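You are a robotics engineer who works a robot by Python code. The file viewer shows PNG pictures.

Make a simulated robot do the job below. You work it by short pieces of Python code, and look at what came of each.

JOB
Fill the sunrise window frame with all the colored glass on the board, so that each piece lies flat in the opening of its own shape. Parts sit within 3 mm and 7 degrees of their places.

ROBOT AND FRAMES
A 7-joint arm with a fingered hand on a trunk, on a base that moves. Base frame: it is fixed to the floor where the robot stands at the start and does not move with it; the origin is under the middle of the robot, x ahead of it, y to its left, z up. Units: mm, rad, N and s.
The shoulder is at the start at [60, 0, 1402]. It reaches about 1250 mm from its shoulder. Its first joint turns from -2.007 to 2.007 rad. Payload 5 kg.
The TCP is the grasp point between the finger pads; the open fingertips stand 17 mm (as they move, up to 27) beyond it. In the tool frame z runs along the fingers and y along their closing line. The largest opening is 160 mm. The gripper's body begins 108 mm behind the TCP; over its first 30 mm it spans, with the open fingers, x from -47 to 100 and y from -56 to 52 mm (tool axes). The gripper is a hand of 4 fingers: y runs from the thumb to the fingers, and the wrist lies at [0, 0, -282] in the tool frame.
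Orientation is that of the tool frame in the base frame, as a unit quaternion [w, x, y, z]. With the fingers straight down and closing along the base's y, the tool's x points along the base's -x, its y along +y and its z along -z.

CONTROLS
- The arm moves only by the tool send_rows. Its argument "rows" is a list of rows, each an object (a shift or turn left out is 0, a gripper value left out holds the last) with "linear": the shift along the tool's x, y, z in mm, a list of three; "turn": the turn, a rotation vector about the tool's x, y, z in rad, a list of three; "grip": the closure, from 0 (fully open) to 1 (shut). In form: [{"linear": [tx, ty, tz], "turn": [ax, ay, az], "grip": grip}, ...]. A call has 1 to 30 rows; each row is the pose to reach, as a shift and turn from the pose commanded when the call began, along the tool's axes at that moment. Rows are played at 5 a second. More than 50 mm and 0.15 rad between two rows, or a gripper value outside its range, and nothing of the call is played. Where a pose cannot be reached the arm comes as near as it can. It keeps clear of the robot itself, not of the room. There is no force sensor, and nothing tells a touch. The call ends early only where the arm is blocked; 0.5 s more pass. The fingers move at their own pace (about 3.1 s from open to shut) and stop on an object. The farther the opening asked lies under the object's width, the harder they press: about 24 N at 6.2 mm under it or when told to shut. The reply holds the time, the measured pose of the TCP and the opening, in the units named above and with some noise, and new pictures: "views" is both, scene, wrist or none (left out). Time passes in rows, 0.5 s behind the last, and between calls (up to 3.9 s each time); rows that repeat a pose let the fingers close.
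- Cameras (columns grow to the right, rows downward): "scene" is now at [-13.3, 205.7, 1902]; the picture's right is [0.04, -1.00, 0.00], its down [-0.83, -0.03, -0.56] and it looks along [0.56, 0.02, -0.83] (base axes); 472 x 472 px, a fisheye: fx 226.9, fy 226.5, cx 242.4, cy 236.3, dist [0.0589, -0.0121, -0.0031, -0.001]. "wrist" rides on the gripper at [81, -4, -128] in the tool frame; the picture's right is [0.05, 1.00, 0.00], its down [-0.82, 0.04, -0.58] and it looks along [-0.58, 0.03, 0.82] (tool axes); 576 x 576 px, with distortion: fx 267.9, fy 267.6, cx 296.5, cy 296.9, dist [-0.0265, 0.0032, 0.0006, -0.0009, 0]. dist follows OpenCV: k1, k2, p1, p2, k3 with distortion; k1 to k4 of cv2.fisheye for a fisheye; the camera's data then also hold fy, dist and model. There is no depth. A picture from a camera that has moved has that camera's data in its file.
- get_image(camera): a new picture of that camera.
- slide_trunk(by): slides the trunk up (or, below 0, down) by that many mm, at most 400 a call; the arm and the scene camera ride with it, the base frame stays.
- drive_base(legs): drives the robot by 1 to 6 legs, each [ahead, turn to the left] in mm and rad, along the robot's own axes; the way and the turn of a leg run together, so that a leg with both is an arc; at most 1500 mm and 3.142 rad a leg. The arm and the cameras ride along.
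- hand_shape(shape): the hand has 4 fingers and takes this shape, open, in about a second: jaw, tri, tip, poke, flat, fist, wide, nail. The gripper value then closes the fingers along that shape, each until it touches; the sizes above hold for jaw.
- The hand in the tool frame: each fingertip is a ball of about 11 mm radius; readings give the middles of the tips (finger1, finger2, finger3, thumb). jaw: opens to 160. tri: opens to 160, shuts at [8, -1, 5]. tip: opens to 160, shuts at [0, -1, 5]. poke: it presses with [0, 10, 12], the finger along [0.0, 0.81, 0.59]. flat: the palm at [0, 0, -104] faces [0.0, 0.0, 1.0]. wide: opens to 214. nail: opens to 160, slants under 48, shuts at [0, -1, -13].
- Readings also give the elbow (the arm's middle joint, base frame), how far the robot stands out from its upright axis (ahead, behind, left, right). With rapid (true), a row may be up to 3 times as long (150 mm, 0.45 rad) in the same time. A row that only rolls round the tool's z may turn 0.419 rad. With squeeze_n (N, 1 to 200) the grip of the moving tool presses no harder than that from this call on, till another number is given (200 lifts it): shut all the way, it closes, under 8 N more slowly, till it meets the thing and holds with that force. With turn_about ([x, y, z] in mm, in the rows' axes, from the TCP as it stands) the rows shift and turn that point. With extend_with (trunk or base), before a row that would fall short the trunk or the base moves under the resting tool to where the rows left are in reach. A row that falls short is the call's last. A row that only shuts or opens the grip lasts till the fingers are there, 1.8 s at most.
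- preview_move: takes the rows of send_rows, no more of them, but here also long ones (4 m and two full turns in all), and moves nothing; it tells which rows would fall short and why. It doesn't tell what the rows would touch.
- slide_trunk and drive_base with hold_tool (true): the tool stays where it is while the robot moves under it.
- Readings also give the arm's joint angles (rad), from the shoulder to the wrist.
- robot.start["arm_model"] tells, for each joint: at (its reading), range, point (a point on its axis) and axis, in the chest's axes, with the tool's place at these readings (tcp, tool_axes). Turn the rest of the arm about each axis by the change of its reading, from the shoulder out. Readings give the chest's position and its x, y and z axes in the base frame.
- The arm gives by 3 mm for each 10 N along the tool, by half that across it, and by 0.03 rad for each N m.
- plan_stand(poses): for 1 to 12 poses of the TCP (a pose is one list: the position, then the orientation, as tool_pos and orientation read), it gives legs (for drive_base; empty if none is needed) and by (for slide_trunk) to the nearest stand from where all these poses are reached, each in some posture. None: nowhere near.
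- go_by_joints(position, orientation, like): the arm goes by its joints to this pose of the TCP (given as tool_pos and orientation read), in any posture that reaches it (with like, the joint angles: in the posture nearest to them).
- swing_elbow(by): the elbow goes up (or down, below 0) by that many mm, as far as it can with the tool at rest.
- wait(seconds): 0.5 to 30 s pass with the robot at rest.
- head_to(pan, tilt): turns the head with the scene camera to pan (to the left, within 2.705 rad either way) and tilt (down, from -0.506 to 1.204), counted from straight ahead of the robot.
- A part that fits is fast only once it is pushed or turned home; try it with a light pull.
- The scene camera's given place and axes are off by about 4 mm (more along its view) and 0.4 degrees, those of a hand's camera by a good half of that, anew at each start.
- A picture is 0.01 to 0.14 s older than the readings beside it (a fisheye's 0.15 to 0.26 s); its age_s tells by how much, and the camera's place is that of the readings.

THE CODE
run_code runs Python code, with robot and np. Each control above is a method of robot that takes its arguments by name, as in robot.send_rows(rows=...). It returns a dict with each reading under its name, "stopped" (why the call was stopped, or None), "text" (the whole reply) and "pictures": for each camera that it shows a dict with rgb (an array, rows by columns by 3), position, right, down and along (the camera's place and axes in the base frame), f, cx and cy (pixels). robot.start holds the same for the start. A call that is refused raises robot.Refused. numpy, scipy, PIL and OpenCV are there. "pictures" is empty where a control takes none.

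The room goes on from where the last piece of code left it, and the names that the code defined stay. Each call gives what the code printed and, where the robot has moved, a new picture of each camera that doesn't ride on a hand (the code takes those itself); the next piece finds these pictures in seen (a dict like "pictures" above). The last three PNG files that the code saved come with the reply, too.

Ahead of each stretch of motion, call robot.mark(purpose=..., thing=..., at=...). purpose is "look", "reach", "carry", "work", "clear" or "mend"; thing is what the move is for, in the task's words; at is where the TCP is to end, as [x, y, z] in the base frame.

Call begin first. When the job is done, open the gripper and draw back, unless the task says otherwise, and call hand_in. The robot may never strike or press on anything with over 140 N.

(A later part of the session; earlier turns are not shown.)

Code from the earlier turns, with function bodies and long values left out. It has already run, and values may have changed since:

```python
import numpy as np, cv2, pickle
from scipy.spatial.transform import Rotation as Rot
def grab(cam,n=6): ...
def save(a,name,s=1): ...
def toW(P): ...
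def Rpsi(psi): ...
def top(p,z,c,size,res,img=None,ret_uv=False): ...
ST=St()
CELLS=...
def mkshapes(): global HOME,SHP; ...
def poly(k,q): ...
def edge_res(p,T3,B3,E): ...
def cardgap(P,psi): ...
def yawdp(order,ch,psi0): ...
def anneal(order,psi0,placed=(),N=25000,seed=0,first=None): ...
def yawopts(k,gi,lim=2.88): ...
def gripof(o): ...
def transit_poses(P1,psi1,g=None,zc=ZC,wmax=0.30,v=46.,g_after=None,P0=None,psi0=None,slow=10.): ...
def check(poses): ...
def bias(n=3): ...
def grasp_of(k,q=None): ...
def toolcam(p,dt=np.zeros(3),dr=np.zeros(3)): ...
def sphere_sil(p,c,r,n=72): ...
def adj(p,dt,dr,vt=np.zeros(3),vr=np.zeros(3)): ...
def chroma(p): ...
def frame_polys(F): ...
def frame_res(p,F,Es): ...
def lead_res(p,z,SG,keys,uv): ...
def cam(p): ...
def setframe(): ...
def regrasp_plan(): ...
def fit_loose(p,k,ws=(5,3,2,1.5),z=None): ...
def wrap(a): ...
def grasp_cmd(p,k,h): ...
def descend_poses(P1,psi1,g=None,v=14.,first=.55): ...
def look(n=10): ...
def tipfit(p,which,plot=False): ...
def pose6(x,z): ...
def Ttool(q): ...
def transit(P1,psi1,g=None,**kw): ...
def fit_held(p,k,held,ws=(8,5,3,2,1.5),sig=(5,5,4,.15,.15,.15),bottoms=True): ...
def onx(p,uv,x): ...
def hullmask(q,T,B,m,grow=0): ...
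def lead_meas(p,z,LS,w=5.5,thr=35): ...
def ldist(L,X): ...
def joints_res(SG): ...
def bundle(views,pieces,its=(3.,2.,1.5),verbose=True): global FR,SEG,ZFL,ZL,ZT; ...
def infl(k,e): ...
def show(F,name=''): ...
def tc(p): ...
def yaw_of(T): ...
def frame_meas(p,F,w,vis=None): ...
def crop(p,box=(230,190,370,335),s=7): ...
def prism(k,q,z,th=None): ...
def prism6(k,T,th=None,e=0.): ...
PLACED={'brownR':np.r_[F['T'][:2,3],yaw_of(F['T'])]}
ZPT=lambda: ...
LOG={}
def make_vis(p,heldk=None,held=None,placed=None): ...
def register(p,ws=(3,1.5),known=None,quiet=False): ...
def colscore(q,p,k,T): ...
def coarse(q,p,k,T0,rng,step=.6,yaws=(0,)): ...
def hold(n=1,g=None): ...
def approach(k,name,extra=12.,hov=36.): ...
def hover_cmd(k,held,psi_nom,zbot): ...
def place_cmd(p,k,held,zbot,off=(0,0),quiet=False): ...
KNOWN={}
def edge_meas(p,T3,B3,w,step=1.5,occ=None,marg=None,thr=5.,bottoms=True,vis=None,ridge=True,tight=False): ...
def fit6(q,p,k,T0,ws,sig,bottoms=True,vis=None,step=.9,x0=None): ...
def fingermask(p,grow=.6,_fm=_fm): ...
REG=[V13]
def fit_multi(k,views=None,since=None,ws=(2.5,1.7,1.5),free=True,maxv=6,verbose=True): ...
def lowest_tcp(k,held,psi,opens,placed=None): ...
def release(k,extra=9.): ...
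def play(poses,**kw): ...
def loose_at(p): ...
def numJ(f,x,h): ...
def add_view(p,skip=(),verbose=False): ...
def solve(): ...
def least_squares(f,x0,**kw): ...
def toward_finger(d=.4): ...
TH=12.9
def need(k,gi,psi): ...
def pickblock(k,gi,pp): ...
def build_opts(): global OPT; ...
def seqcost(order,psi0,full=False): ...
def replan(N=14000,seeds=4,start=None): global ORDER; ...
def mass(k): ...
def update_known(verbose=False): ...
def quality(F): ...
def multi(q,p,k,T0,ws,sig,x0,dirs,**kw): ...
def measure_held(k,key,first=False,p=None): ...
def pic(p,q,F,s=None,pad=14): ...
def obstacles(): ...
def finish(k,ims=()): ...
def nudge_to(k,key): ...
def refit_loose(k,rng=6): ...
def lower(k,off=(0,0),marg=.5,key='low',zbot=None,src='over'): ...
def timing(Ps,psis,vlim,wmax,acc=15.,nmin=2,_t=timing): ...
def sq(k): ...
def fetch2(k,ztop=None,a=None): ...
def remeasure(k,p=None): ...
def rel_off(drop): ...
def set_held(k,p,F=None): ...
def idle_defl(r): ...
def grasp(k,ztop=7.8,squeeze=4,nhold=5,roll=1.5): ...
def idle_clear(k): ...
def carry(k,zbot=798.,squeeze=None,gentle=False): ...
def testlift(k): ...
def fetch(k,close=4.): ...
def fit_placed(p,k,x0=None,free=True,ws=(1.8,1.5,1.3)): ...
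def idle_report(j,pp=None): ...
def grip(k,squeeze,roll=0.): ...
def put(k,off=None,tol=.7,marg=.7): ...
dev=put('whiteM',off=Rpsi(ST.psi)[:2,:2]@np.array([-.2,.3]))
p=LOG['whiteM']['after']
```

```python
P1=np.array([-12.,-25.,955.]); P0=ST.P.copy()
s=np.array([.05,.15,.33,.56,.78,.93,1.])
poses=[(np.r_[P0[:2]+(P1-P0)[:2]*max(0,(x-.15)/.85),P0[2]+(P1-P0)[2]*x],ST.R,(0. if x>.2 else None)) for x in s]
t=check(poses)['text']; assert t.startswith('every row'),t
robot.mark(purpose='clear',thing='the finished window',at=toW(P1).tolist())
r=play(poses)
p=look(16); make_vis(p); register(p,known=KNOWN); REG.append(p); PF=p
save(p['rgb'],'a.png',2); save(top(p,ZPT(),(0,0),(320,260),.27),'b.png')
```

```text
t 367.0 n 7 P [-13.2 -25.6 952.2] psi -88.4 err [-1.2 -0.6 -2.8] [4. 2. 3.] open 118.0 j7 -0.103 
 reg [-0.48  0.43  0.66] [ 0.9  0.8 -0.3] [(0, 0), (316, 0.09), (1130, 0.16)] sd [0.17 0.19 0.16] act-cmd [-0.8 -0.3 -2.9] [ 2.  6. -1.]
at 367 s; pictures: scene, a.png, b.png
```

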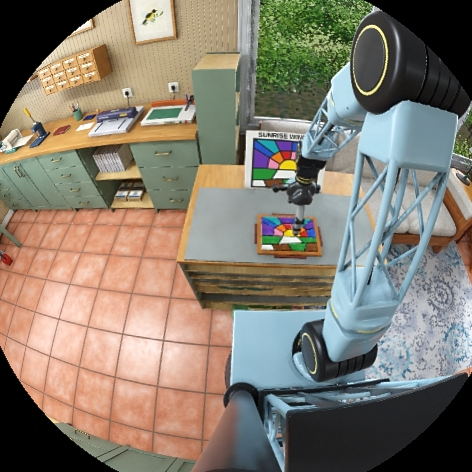

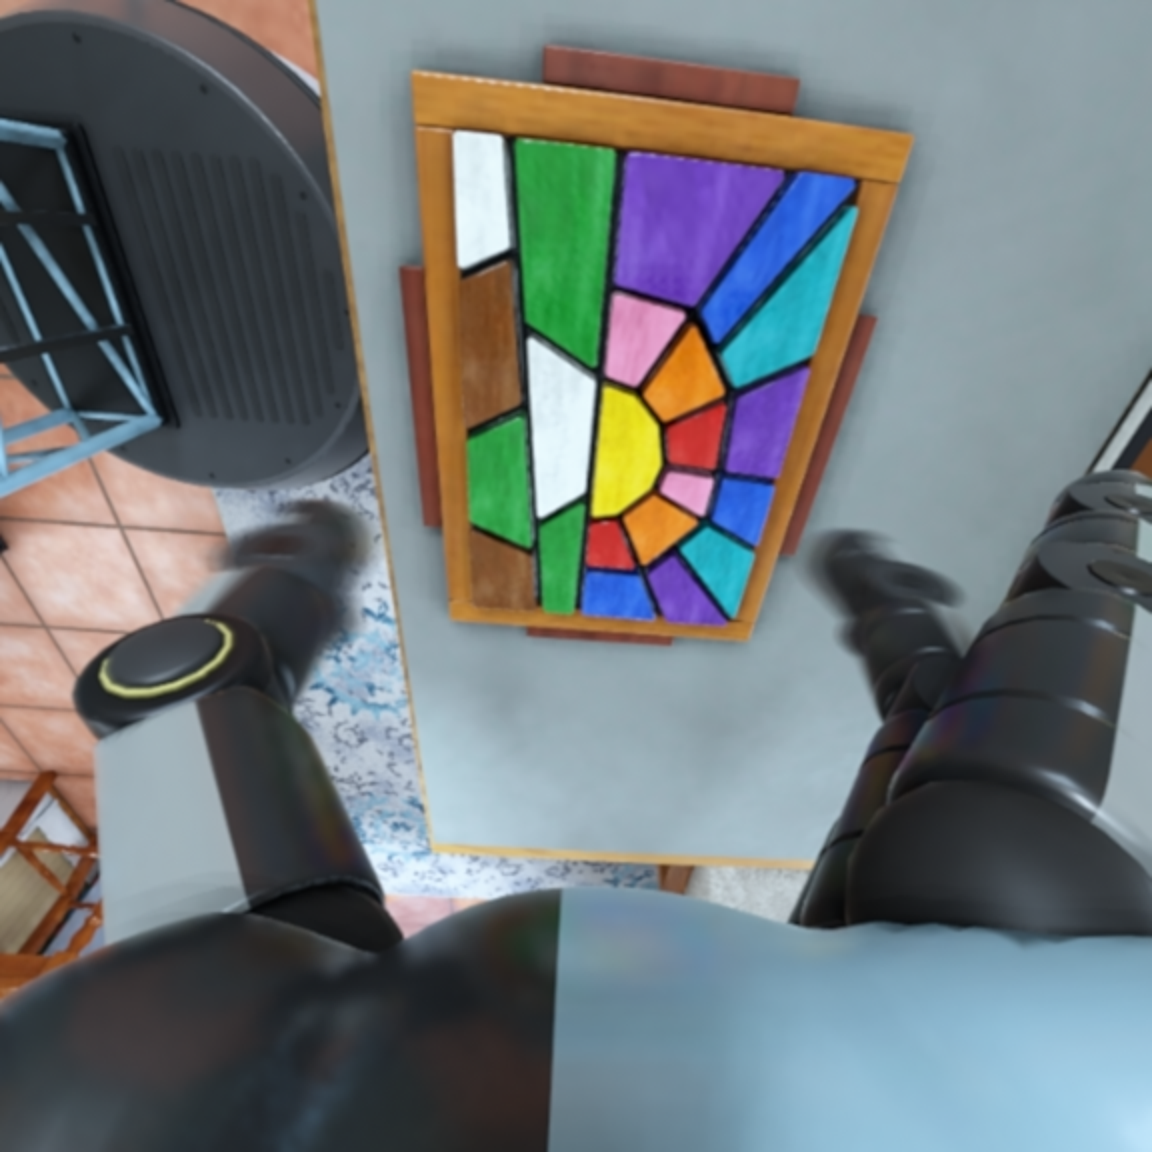

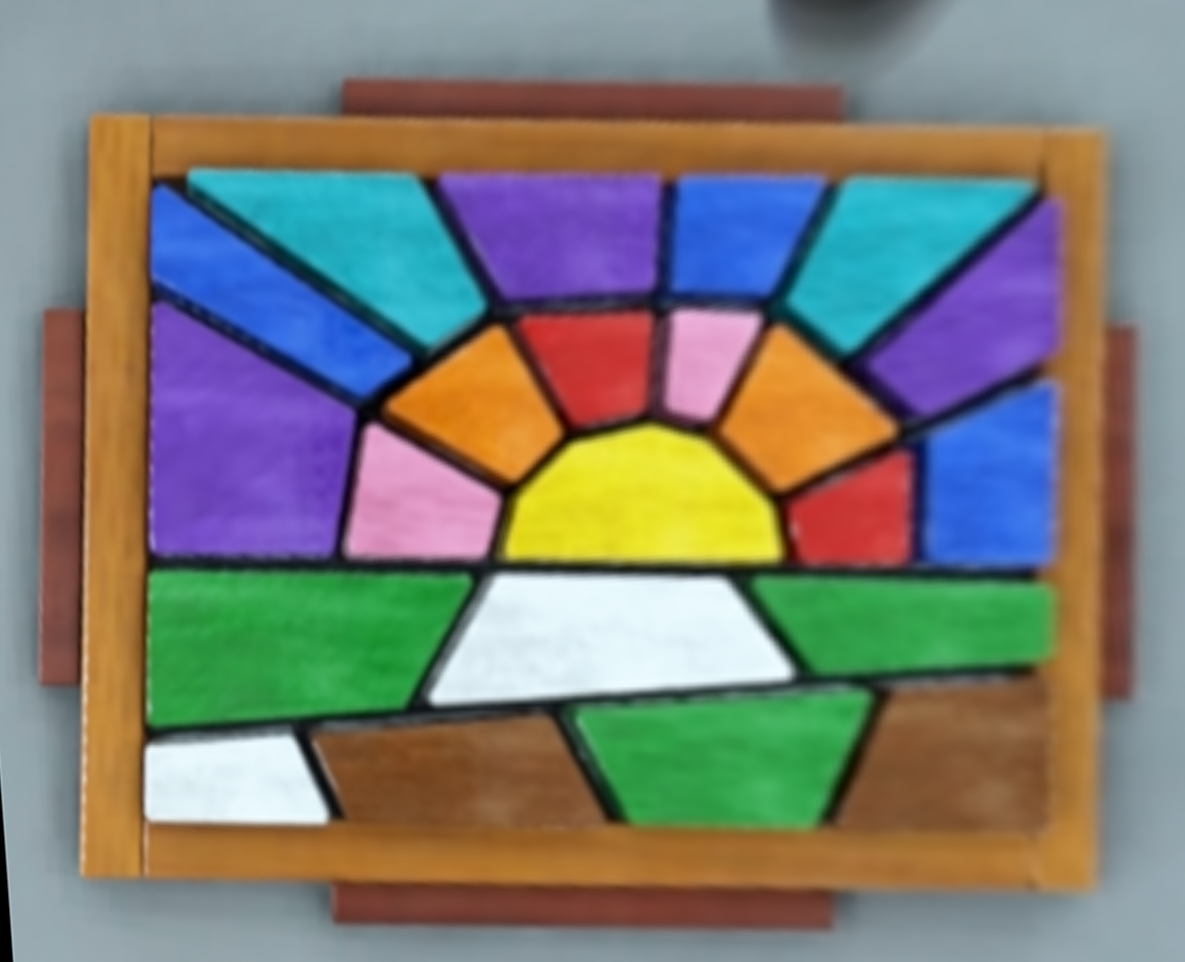

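```python
update_known()
print(len(PLACED))
for j in PLACED:
    Fm=fit_multi(j,maxv=7)
print('--- last view alone')
for j in PLACED:
    Ff=fit_multi(j,views=[PF],free=False,verbose=False)
    x=np.r_[Ff['T'][:2,3],yaw_of(Ff['T'])]
    print('%-8s'%j,(x[:2]-HOME[j]).round(1),'yaw %.1f'%np.degrees(x[2]),'worst corner %.1f'%np.linalg.norm(poly(j,x)-SHP[j]-HOME[j],axis=1).max(),'vs before %.1f'%np.linalg.norm(poly(j,x)-poly(j,PLACED[j]),axis=1).max())
v=grab('scene',10); im=v['rgb'][120:290,165:400]; save(cv2.resize(im,None,fx=5,fy=5,interpolation=cv2.INTER_CUBIC),'a.png')
p2=look(4); save(p2['rgb'],'b.png',1.5)
```

```text
22
brownR   7 views  dxy [-0.01 -0.83] yaw -0.2 dz 0.07±0.14 tilt [0.  0.3] ± [0.4 0.3] corners [ 0.2  0.2 -0.1 -0. ] e 0.02 med 0.33
red5     7 views  dxy [-0.59 -0.43] yaw -0.5 dz -0.13±0.14 tilt [-1.   0.1] ± [0.7 0.6] corners [-0.5 -0.1  0.1  0.1] e 0.01 med 0.31
greenB   7 views  dxy [ 0.17 -0.15] yaw -0.6 dz -0.04±0.16 tilt [0.7 0.2] ± [0.6 0.3] corners [ 0.2 -0.2 -0.3  0. ] e 0.09 med 0.32
purpleL  7 views  dxy [ 0.63 -0.14] yaw 0.3 dz -0.13±0.18 tilt [-1.1  0.1] ± [0.4 0.5] corners [-0.8  0.5  0.3 -0.4] e 0.11 med 0.29
brownL   7 views  dxy [-0.22 -0.77] yaw 0.3 dz 0.18±0.17 tilt [ 0.9 -0.3] ± [0.6 0.3] corners [ 0.1 -0.2  0.2  0.6] e 0.09 med 0.36
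orange4  7 views  dxy [-1.   -0.25] yaw -0.3 dz 0.06±0.15 tilt [ 0.  -0.2] ± [0.6 0.6] corners [ 0.1 -0.   0.   0.2] e -0.04 med 0.31
greenR   7 views  dxy [-0.13 -0.35] yaw -0.6 dz 0.05±0.16 tilt [0.7 0.3] ± [0.9 0.2] corners [ 0.4 -0.  -0.3 -0. ] e 0.06 med 0.32
pink3    7 views  dxy [0.45 0.25] yaw -0.2 dz 0.11±0.14 tilt [ 1.  -0.6] ± [0.8 0.9] corners [ 0.2 -0.2 -0.2  0.5] e 0.17 med 0.20
pink0    7 views  dxy [-0.65 -0.15] yaw -0.2 dz 0.09±0.12 tilt [0.1 0.2] ± [0.6 0.4] corners [ 0.1 -0.   0.   0.2] e 0.18 med 0.20
whiteB   6 views  dxy [ 0.32 -0.6 ] yaw 0.0 dz 0.26±0.13 tilt [-0.3 -0.1] ± [0.8 0.4] corners [0.2 0.3 0.4 0.2] e 0.24 med 0.18
blueT    7 views  dxy [-0.43  0.63] yaw 0.5 dz 0.08±0.15 tilt [0.3 0.7] ± [0.7 0.6] corners [-0.1  0.3  0.2 -0.1] e 0.05 med 0.29
greenL   7 views  dxy [ 0.64 -0.65] yaw -0.1 dz -0.03±0.18 tilt [0.9 0.8] ± [0.5 0.3] corners [ 0.8  0.1 -0.7 -0.5] e 0.05 med 0.27
purpleR  7 views  dxy [0.81 1.51] yaw 0.4 dz 0.37±0.15 tilt [1.5 0.6] ± [0.6 0.5] corners [-0.1  1.   0.4 -0.1] e 0.19 med 0.29
orange1  7 views  dxy [ 0.67 -0.3 ] yaw 0.5 dz 0.07±0.14 tilt [0.7 0.2] ± [0.6 0.6] corners [ 0.2 -0.2 -0.1  0.3] e 0.08 med 0.41
tealL    7 views  dxy [-0.72  0.24] yaw -0.3 dz 0.08±0.17 tilt [0.5 0.2] ± [0.6 0.5] corners [ 0.2  0.4 -0.3 -0.2] e 0.06 med 0.29
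yellow   7 views  dxy [-0.83 -0.35] yaw 0.1 dz -0.01±0.12 tilt [0.7 0. ] ± [0.6 0.2] corners [-0.2 -0.2 -0.   0.2  0.2  0.2  0. ] e -0.09 med 0.33
purpleT  5 views  dxy [-0.52  0.57] yaw 0.5 dz -0.00±0.14 tilt [-0.3 -0.4] ± [0.7 0.3] corners [ 0.1 -0.3 -0.   0.3] e 0.12 med 0.30
blueL    4 views  dxy [-0.11 -0.67] yaw 0.0 dz 0.26±0.27 tilt [ 0.1 -0.1] ± [1.4 0.9] corners [0.3 0.2 0.2 0.3] e 0.08 med 0.29
red2     5 views  dxy [-0.36 -0.37] yaw 0.3 dz 0.08±0.13 tilt [ 0.8 -0.1] ± [0.9 0.6] corners [ 0.2 -0.2 -0.1  0.3] e 0.04 med 0.27
blueR    3 views  dxy [-0.01  0.16] yaw -0.9 dz 0.33±0.28 tilt [ 0.1 -1.2] ± [1.  0.9] corners [ 0.6  0.7 -0.  -0.1] e 0.19 med 0.22
tealR    2 views  dxy [-0.29  0.87] yaw -0.2 dz 0.26±0.46 tilt [-0.1 -2. ] ± [1.6 1.9] corners [ 1.6 -0.2 -0.7 -0.1] e 0.01 med 0.19
whiteM   2 views  dxy [ 0.68 -0.25] yaw -0.4 dz 0.38±1.29 tilt [-0.8  0.2] ± [2.4 0.8] corners [0.3 0.8 0.3 0. ] e 0.31 med 0.13
--- last view alone
brownR   [-0.5 -0.9] yaw 0.8 worst corner 1.4 vs before 1.0
red5     [-0.3 -0.7] yaw -1.0 worst corner 1.1 vs before 0.7
greenB   [0.6 0.5] yaw -0.6 worst corner 1.2 vs before 0.9
purpleL  [ 0.6 -0.4] yaw 0.3 worst corner 0.9 vs before 0.2
brownL   [-0.2 -0.6] yaw -0.0 worst corner 0.7 vs before 0.4
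orange4  [-0.6 -0.4] yaw -0.1 worst corner 0.8 vs before 0.6
greenR   [-0.6 -0.4] yaw -0.0 worst corner 0.7 vs before 0.7
pink3    [0.8 0.3] yaw -0.1 worst corner 0.9 vs before 0.4
pink0    [-0.5 -0.2] yaw 0.2 worst corner 0.6 vs before 0.3
whiteB   [ 0.3 -0.7] yaw 0.1 worst corner 0.8 vs before 0.1
blueT    [-0.3  0.8] yaw 0.4 worst corner 1.1 vs before 0.3
greenL   [ 0.6 -0.4] yaw 0.0 worst corner 0.7 vs before 0.2
purpleR  [1.2 1.1] yaw -0.1 worst corner 1.6 vs before 0.6
orange1  [ 0.1 -0.9] yaw -0.2 worst corner 1.0 vs before 1.2
tealL    [-1.2  0.3] yaw -0.8 worst corner 1.6 vs before 0.7
yellow   [-1.5 -0.1] yaw -0.3 worst corner 1.6 vs before 1.0
purpleT  [-0.2  0.5] yaw 0.9 worst corner 1.0 vs before 0.4
blueL    [-0.2 -0.6] yaw 0.1 worst corner 0.7 vs before 0.1
red2     [-0.3 -0.1] yaw 0.2 worst corner 0.4 vs before 0.3
blueR    [-0.1 -0.6] yaw -0.3 worst corner 0.7 vs before 0.9
tealR    [-0.5  1. ] yaw -0.4 worst corner 1.3 vs before 0.4
whiteM   [ 0.8 -0.2] yaw -0.2 worst corner 0.9 vs before 0.2
at 368 s; pictures: a.png, b.png
```

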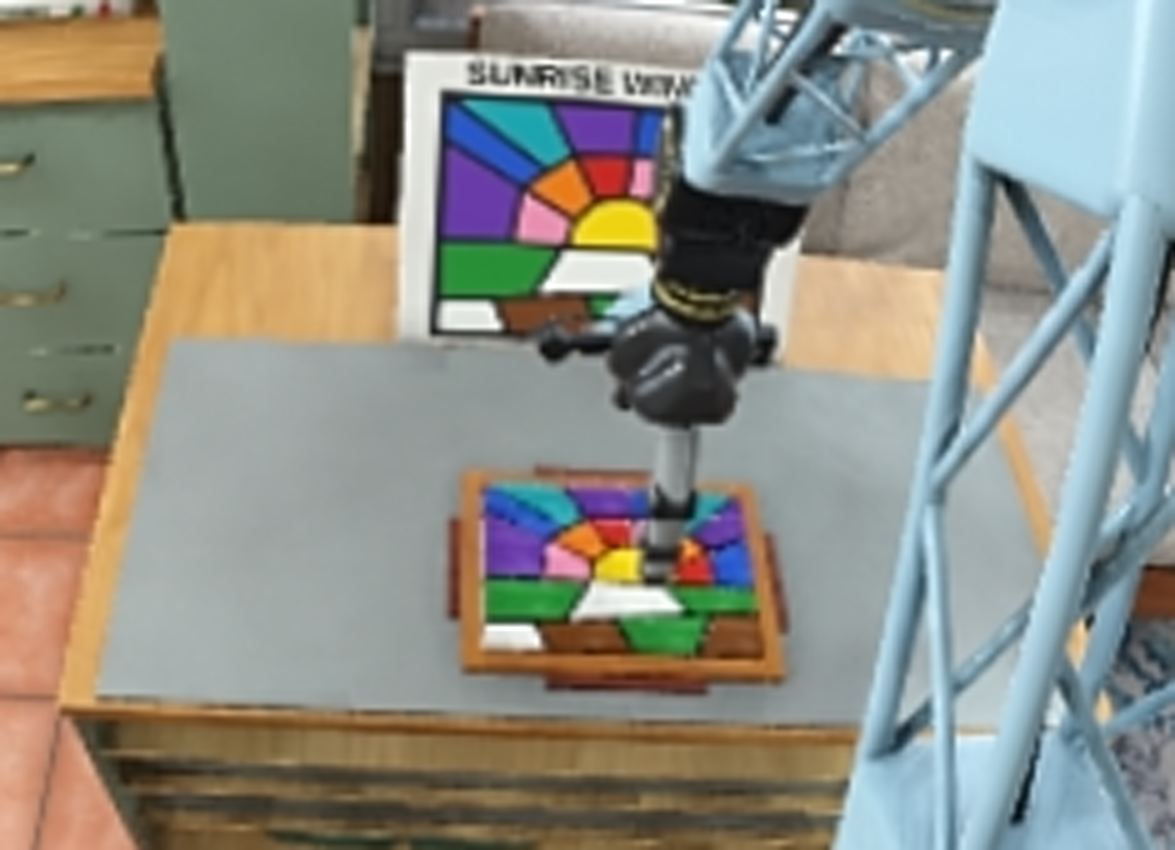

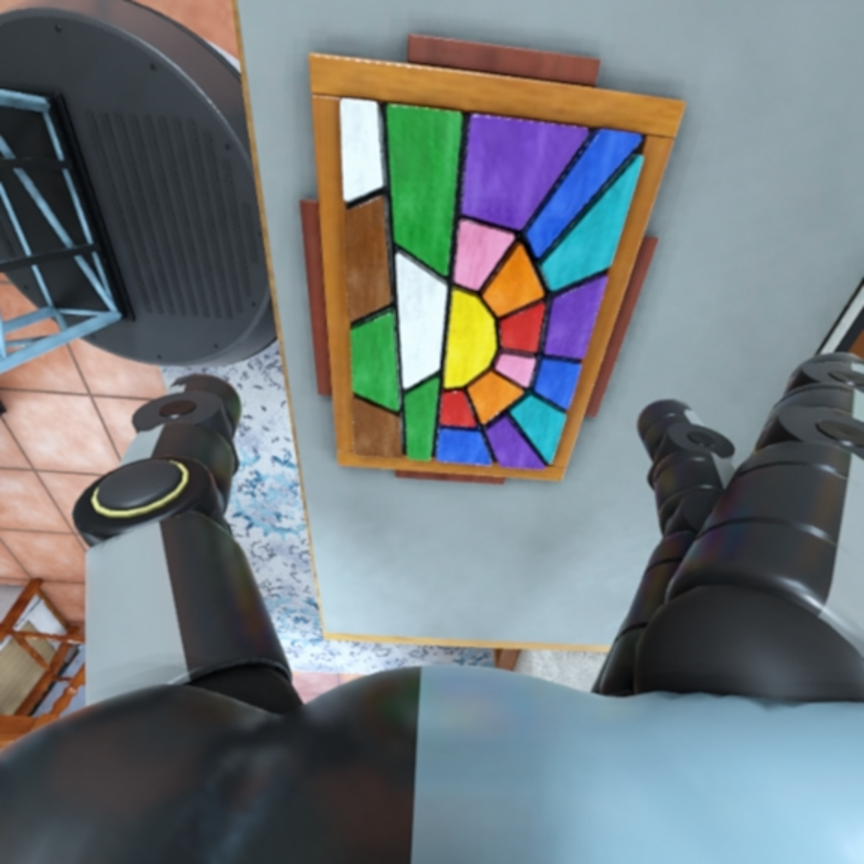

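```python
def ride_test(k):
    Fm=fit_multi(k,verbose=False,maxv=7); use,Es=Fm['use'],Fm['Es']; V=SHP[k]; n=len(V); T0=pose6(np.r_[HOME[k],0],ZPT())
    def cost(rv,dz):
        def T_(y):
            T=T0.copy(); T[:3,:3]=Rot.from_rotvec(rv).as_matrix()@Rot.from_rotvec([0,0,y[2]]).as_matrix(); T[:3,3]+=[y[0],y[1],dz]; return T
        def f(y):
            m=prism6(k,T_(y),TH,y[3]+1e-9); return np.r_[np.concatenate([edge_res(c[2],*m,E) for c,E in zip(use,Es)]),y[3]*5]
        s=least_squares(f,np.zeros(4),loss='soft_l1',f_scale=.3,x_scale=[1,1,.03,1]); return round(float(s.cost),1),s.x[:2].round(1).tolist()
    out={'flat':cost(np.zeros(3),0.)}
    for i in range(n):
        e=V[(i+1)%n]-V[i]; nr=np.array([e[1],-e[0]])/np.linalg.norm(e); nr*=np.sign(nr@V[i]); h=V@nr; a=2.85/(h.max()-h.min())
        out[CELLS[k][i]]=cost(np.array([nr[1],-nr[0],0])*a,-h.min()*a)
    print(k,out)
for j in ('whiteM','tealR','blueR','purpleR','blueL'): ride_test(j)
```

```text
whiteM {'flat': (4.4, [0.8, -0.3]), 'm1': (8.9, [0.2, -0.3]), 'Lo': (9.3, [0.3, -0.2]), 'm2': (14.7, [0.2, -0.4]), 'H': (11.1, [0.1, -0.5])}
tealR {'flat': (14.0, [-0.2, 0.9]), 'top': (26.0, [0.0, 1.3]), 'ray4': (30.0, [0.5, 1.5]), 'ring4': (29.2, [0.4, 1.4]), 'dg2': (21.3, [-0.1, 1.4])}
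blueR {'flat': (19.8, [0.1, 0.0]), 'right': (40.1, [-0.3, 0.4]), 'ray5': (40.1, [-0.4, 0.3]), 'ring5': (52.3, [0.1, 0.3]), 'H': (48.2, [-0.3, 0.3])}
purpleR {'flat': (53.9, [1.0, 1.6]), 'right': (119.6, [0.3, 1.7]), 'dg2': (112.9, [0.5, 1.8]), 'ring4': (115.1, [0.7, 2.0]), 'ray5': (122.6, [0.7, 2.0])}
blueL {'flat': (32.2, [-0.1, -0.6]), 'left': (70.4, [0.1, -1.1]), 'ray1': (75.2, [0.2, -1.0]), 'ring1': (66.1, [-0.1, -0.9]), 'dg1': (64.7, [-0.1, -1.0])}
at 368 s; pictures: none, as the robot has not moved
```

Request:
hand_in()

```text
Handed in.
```

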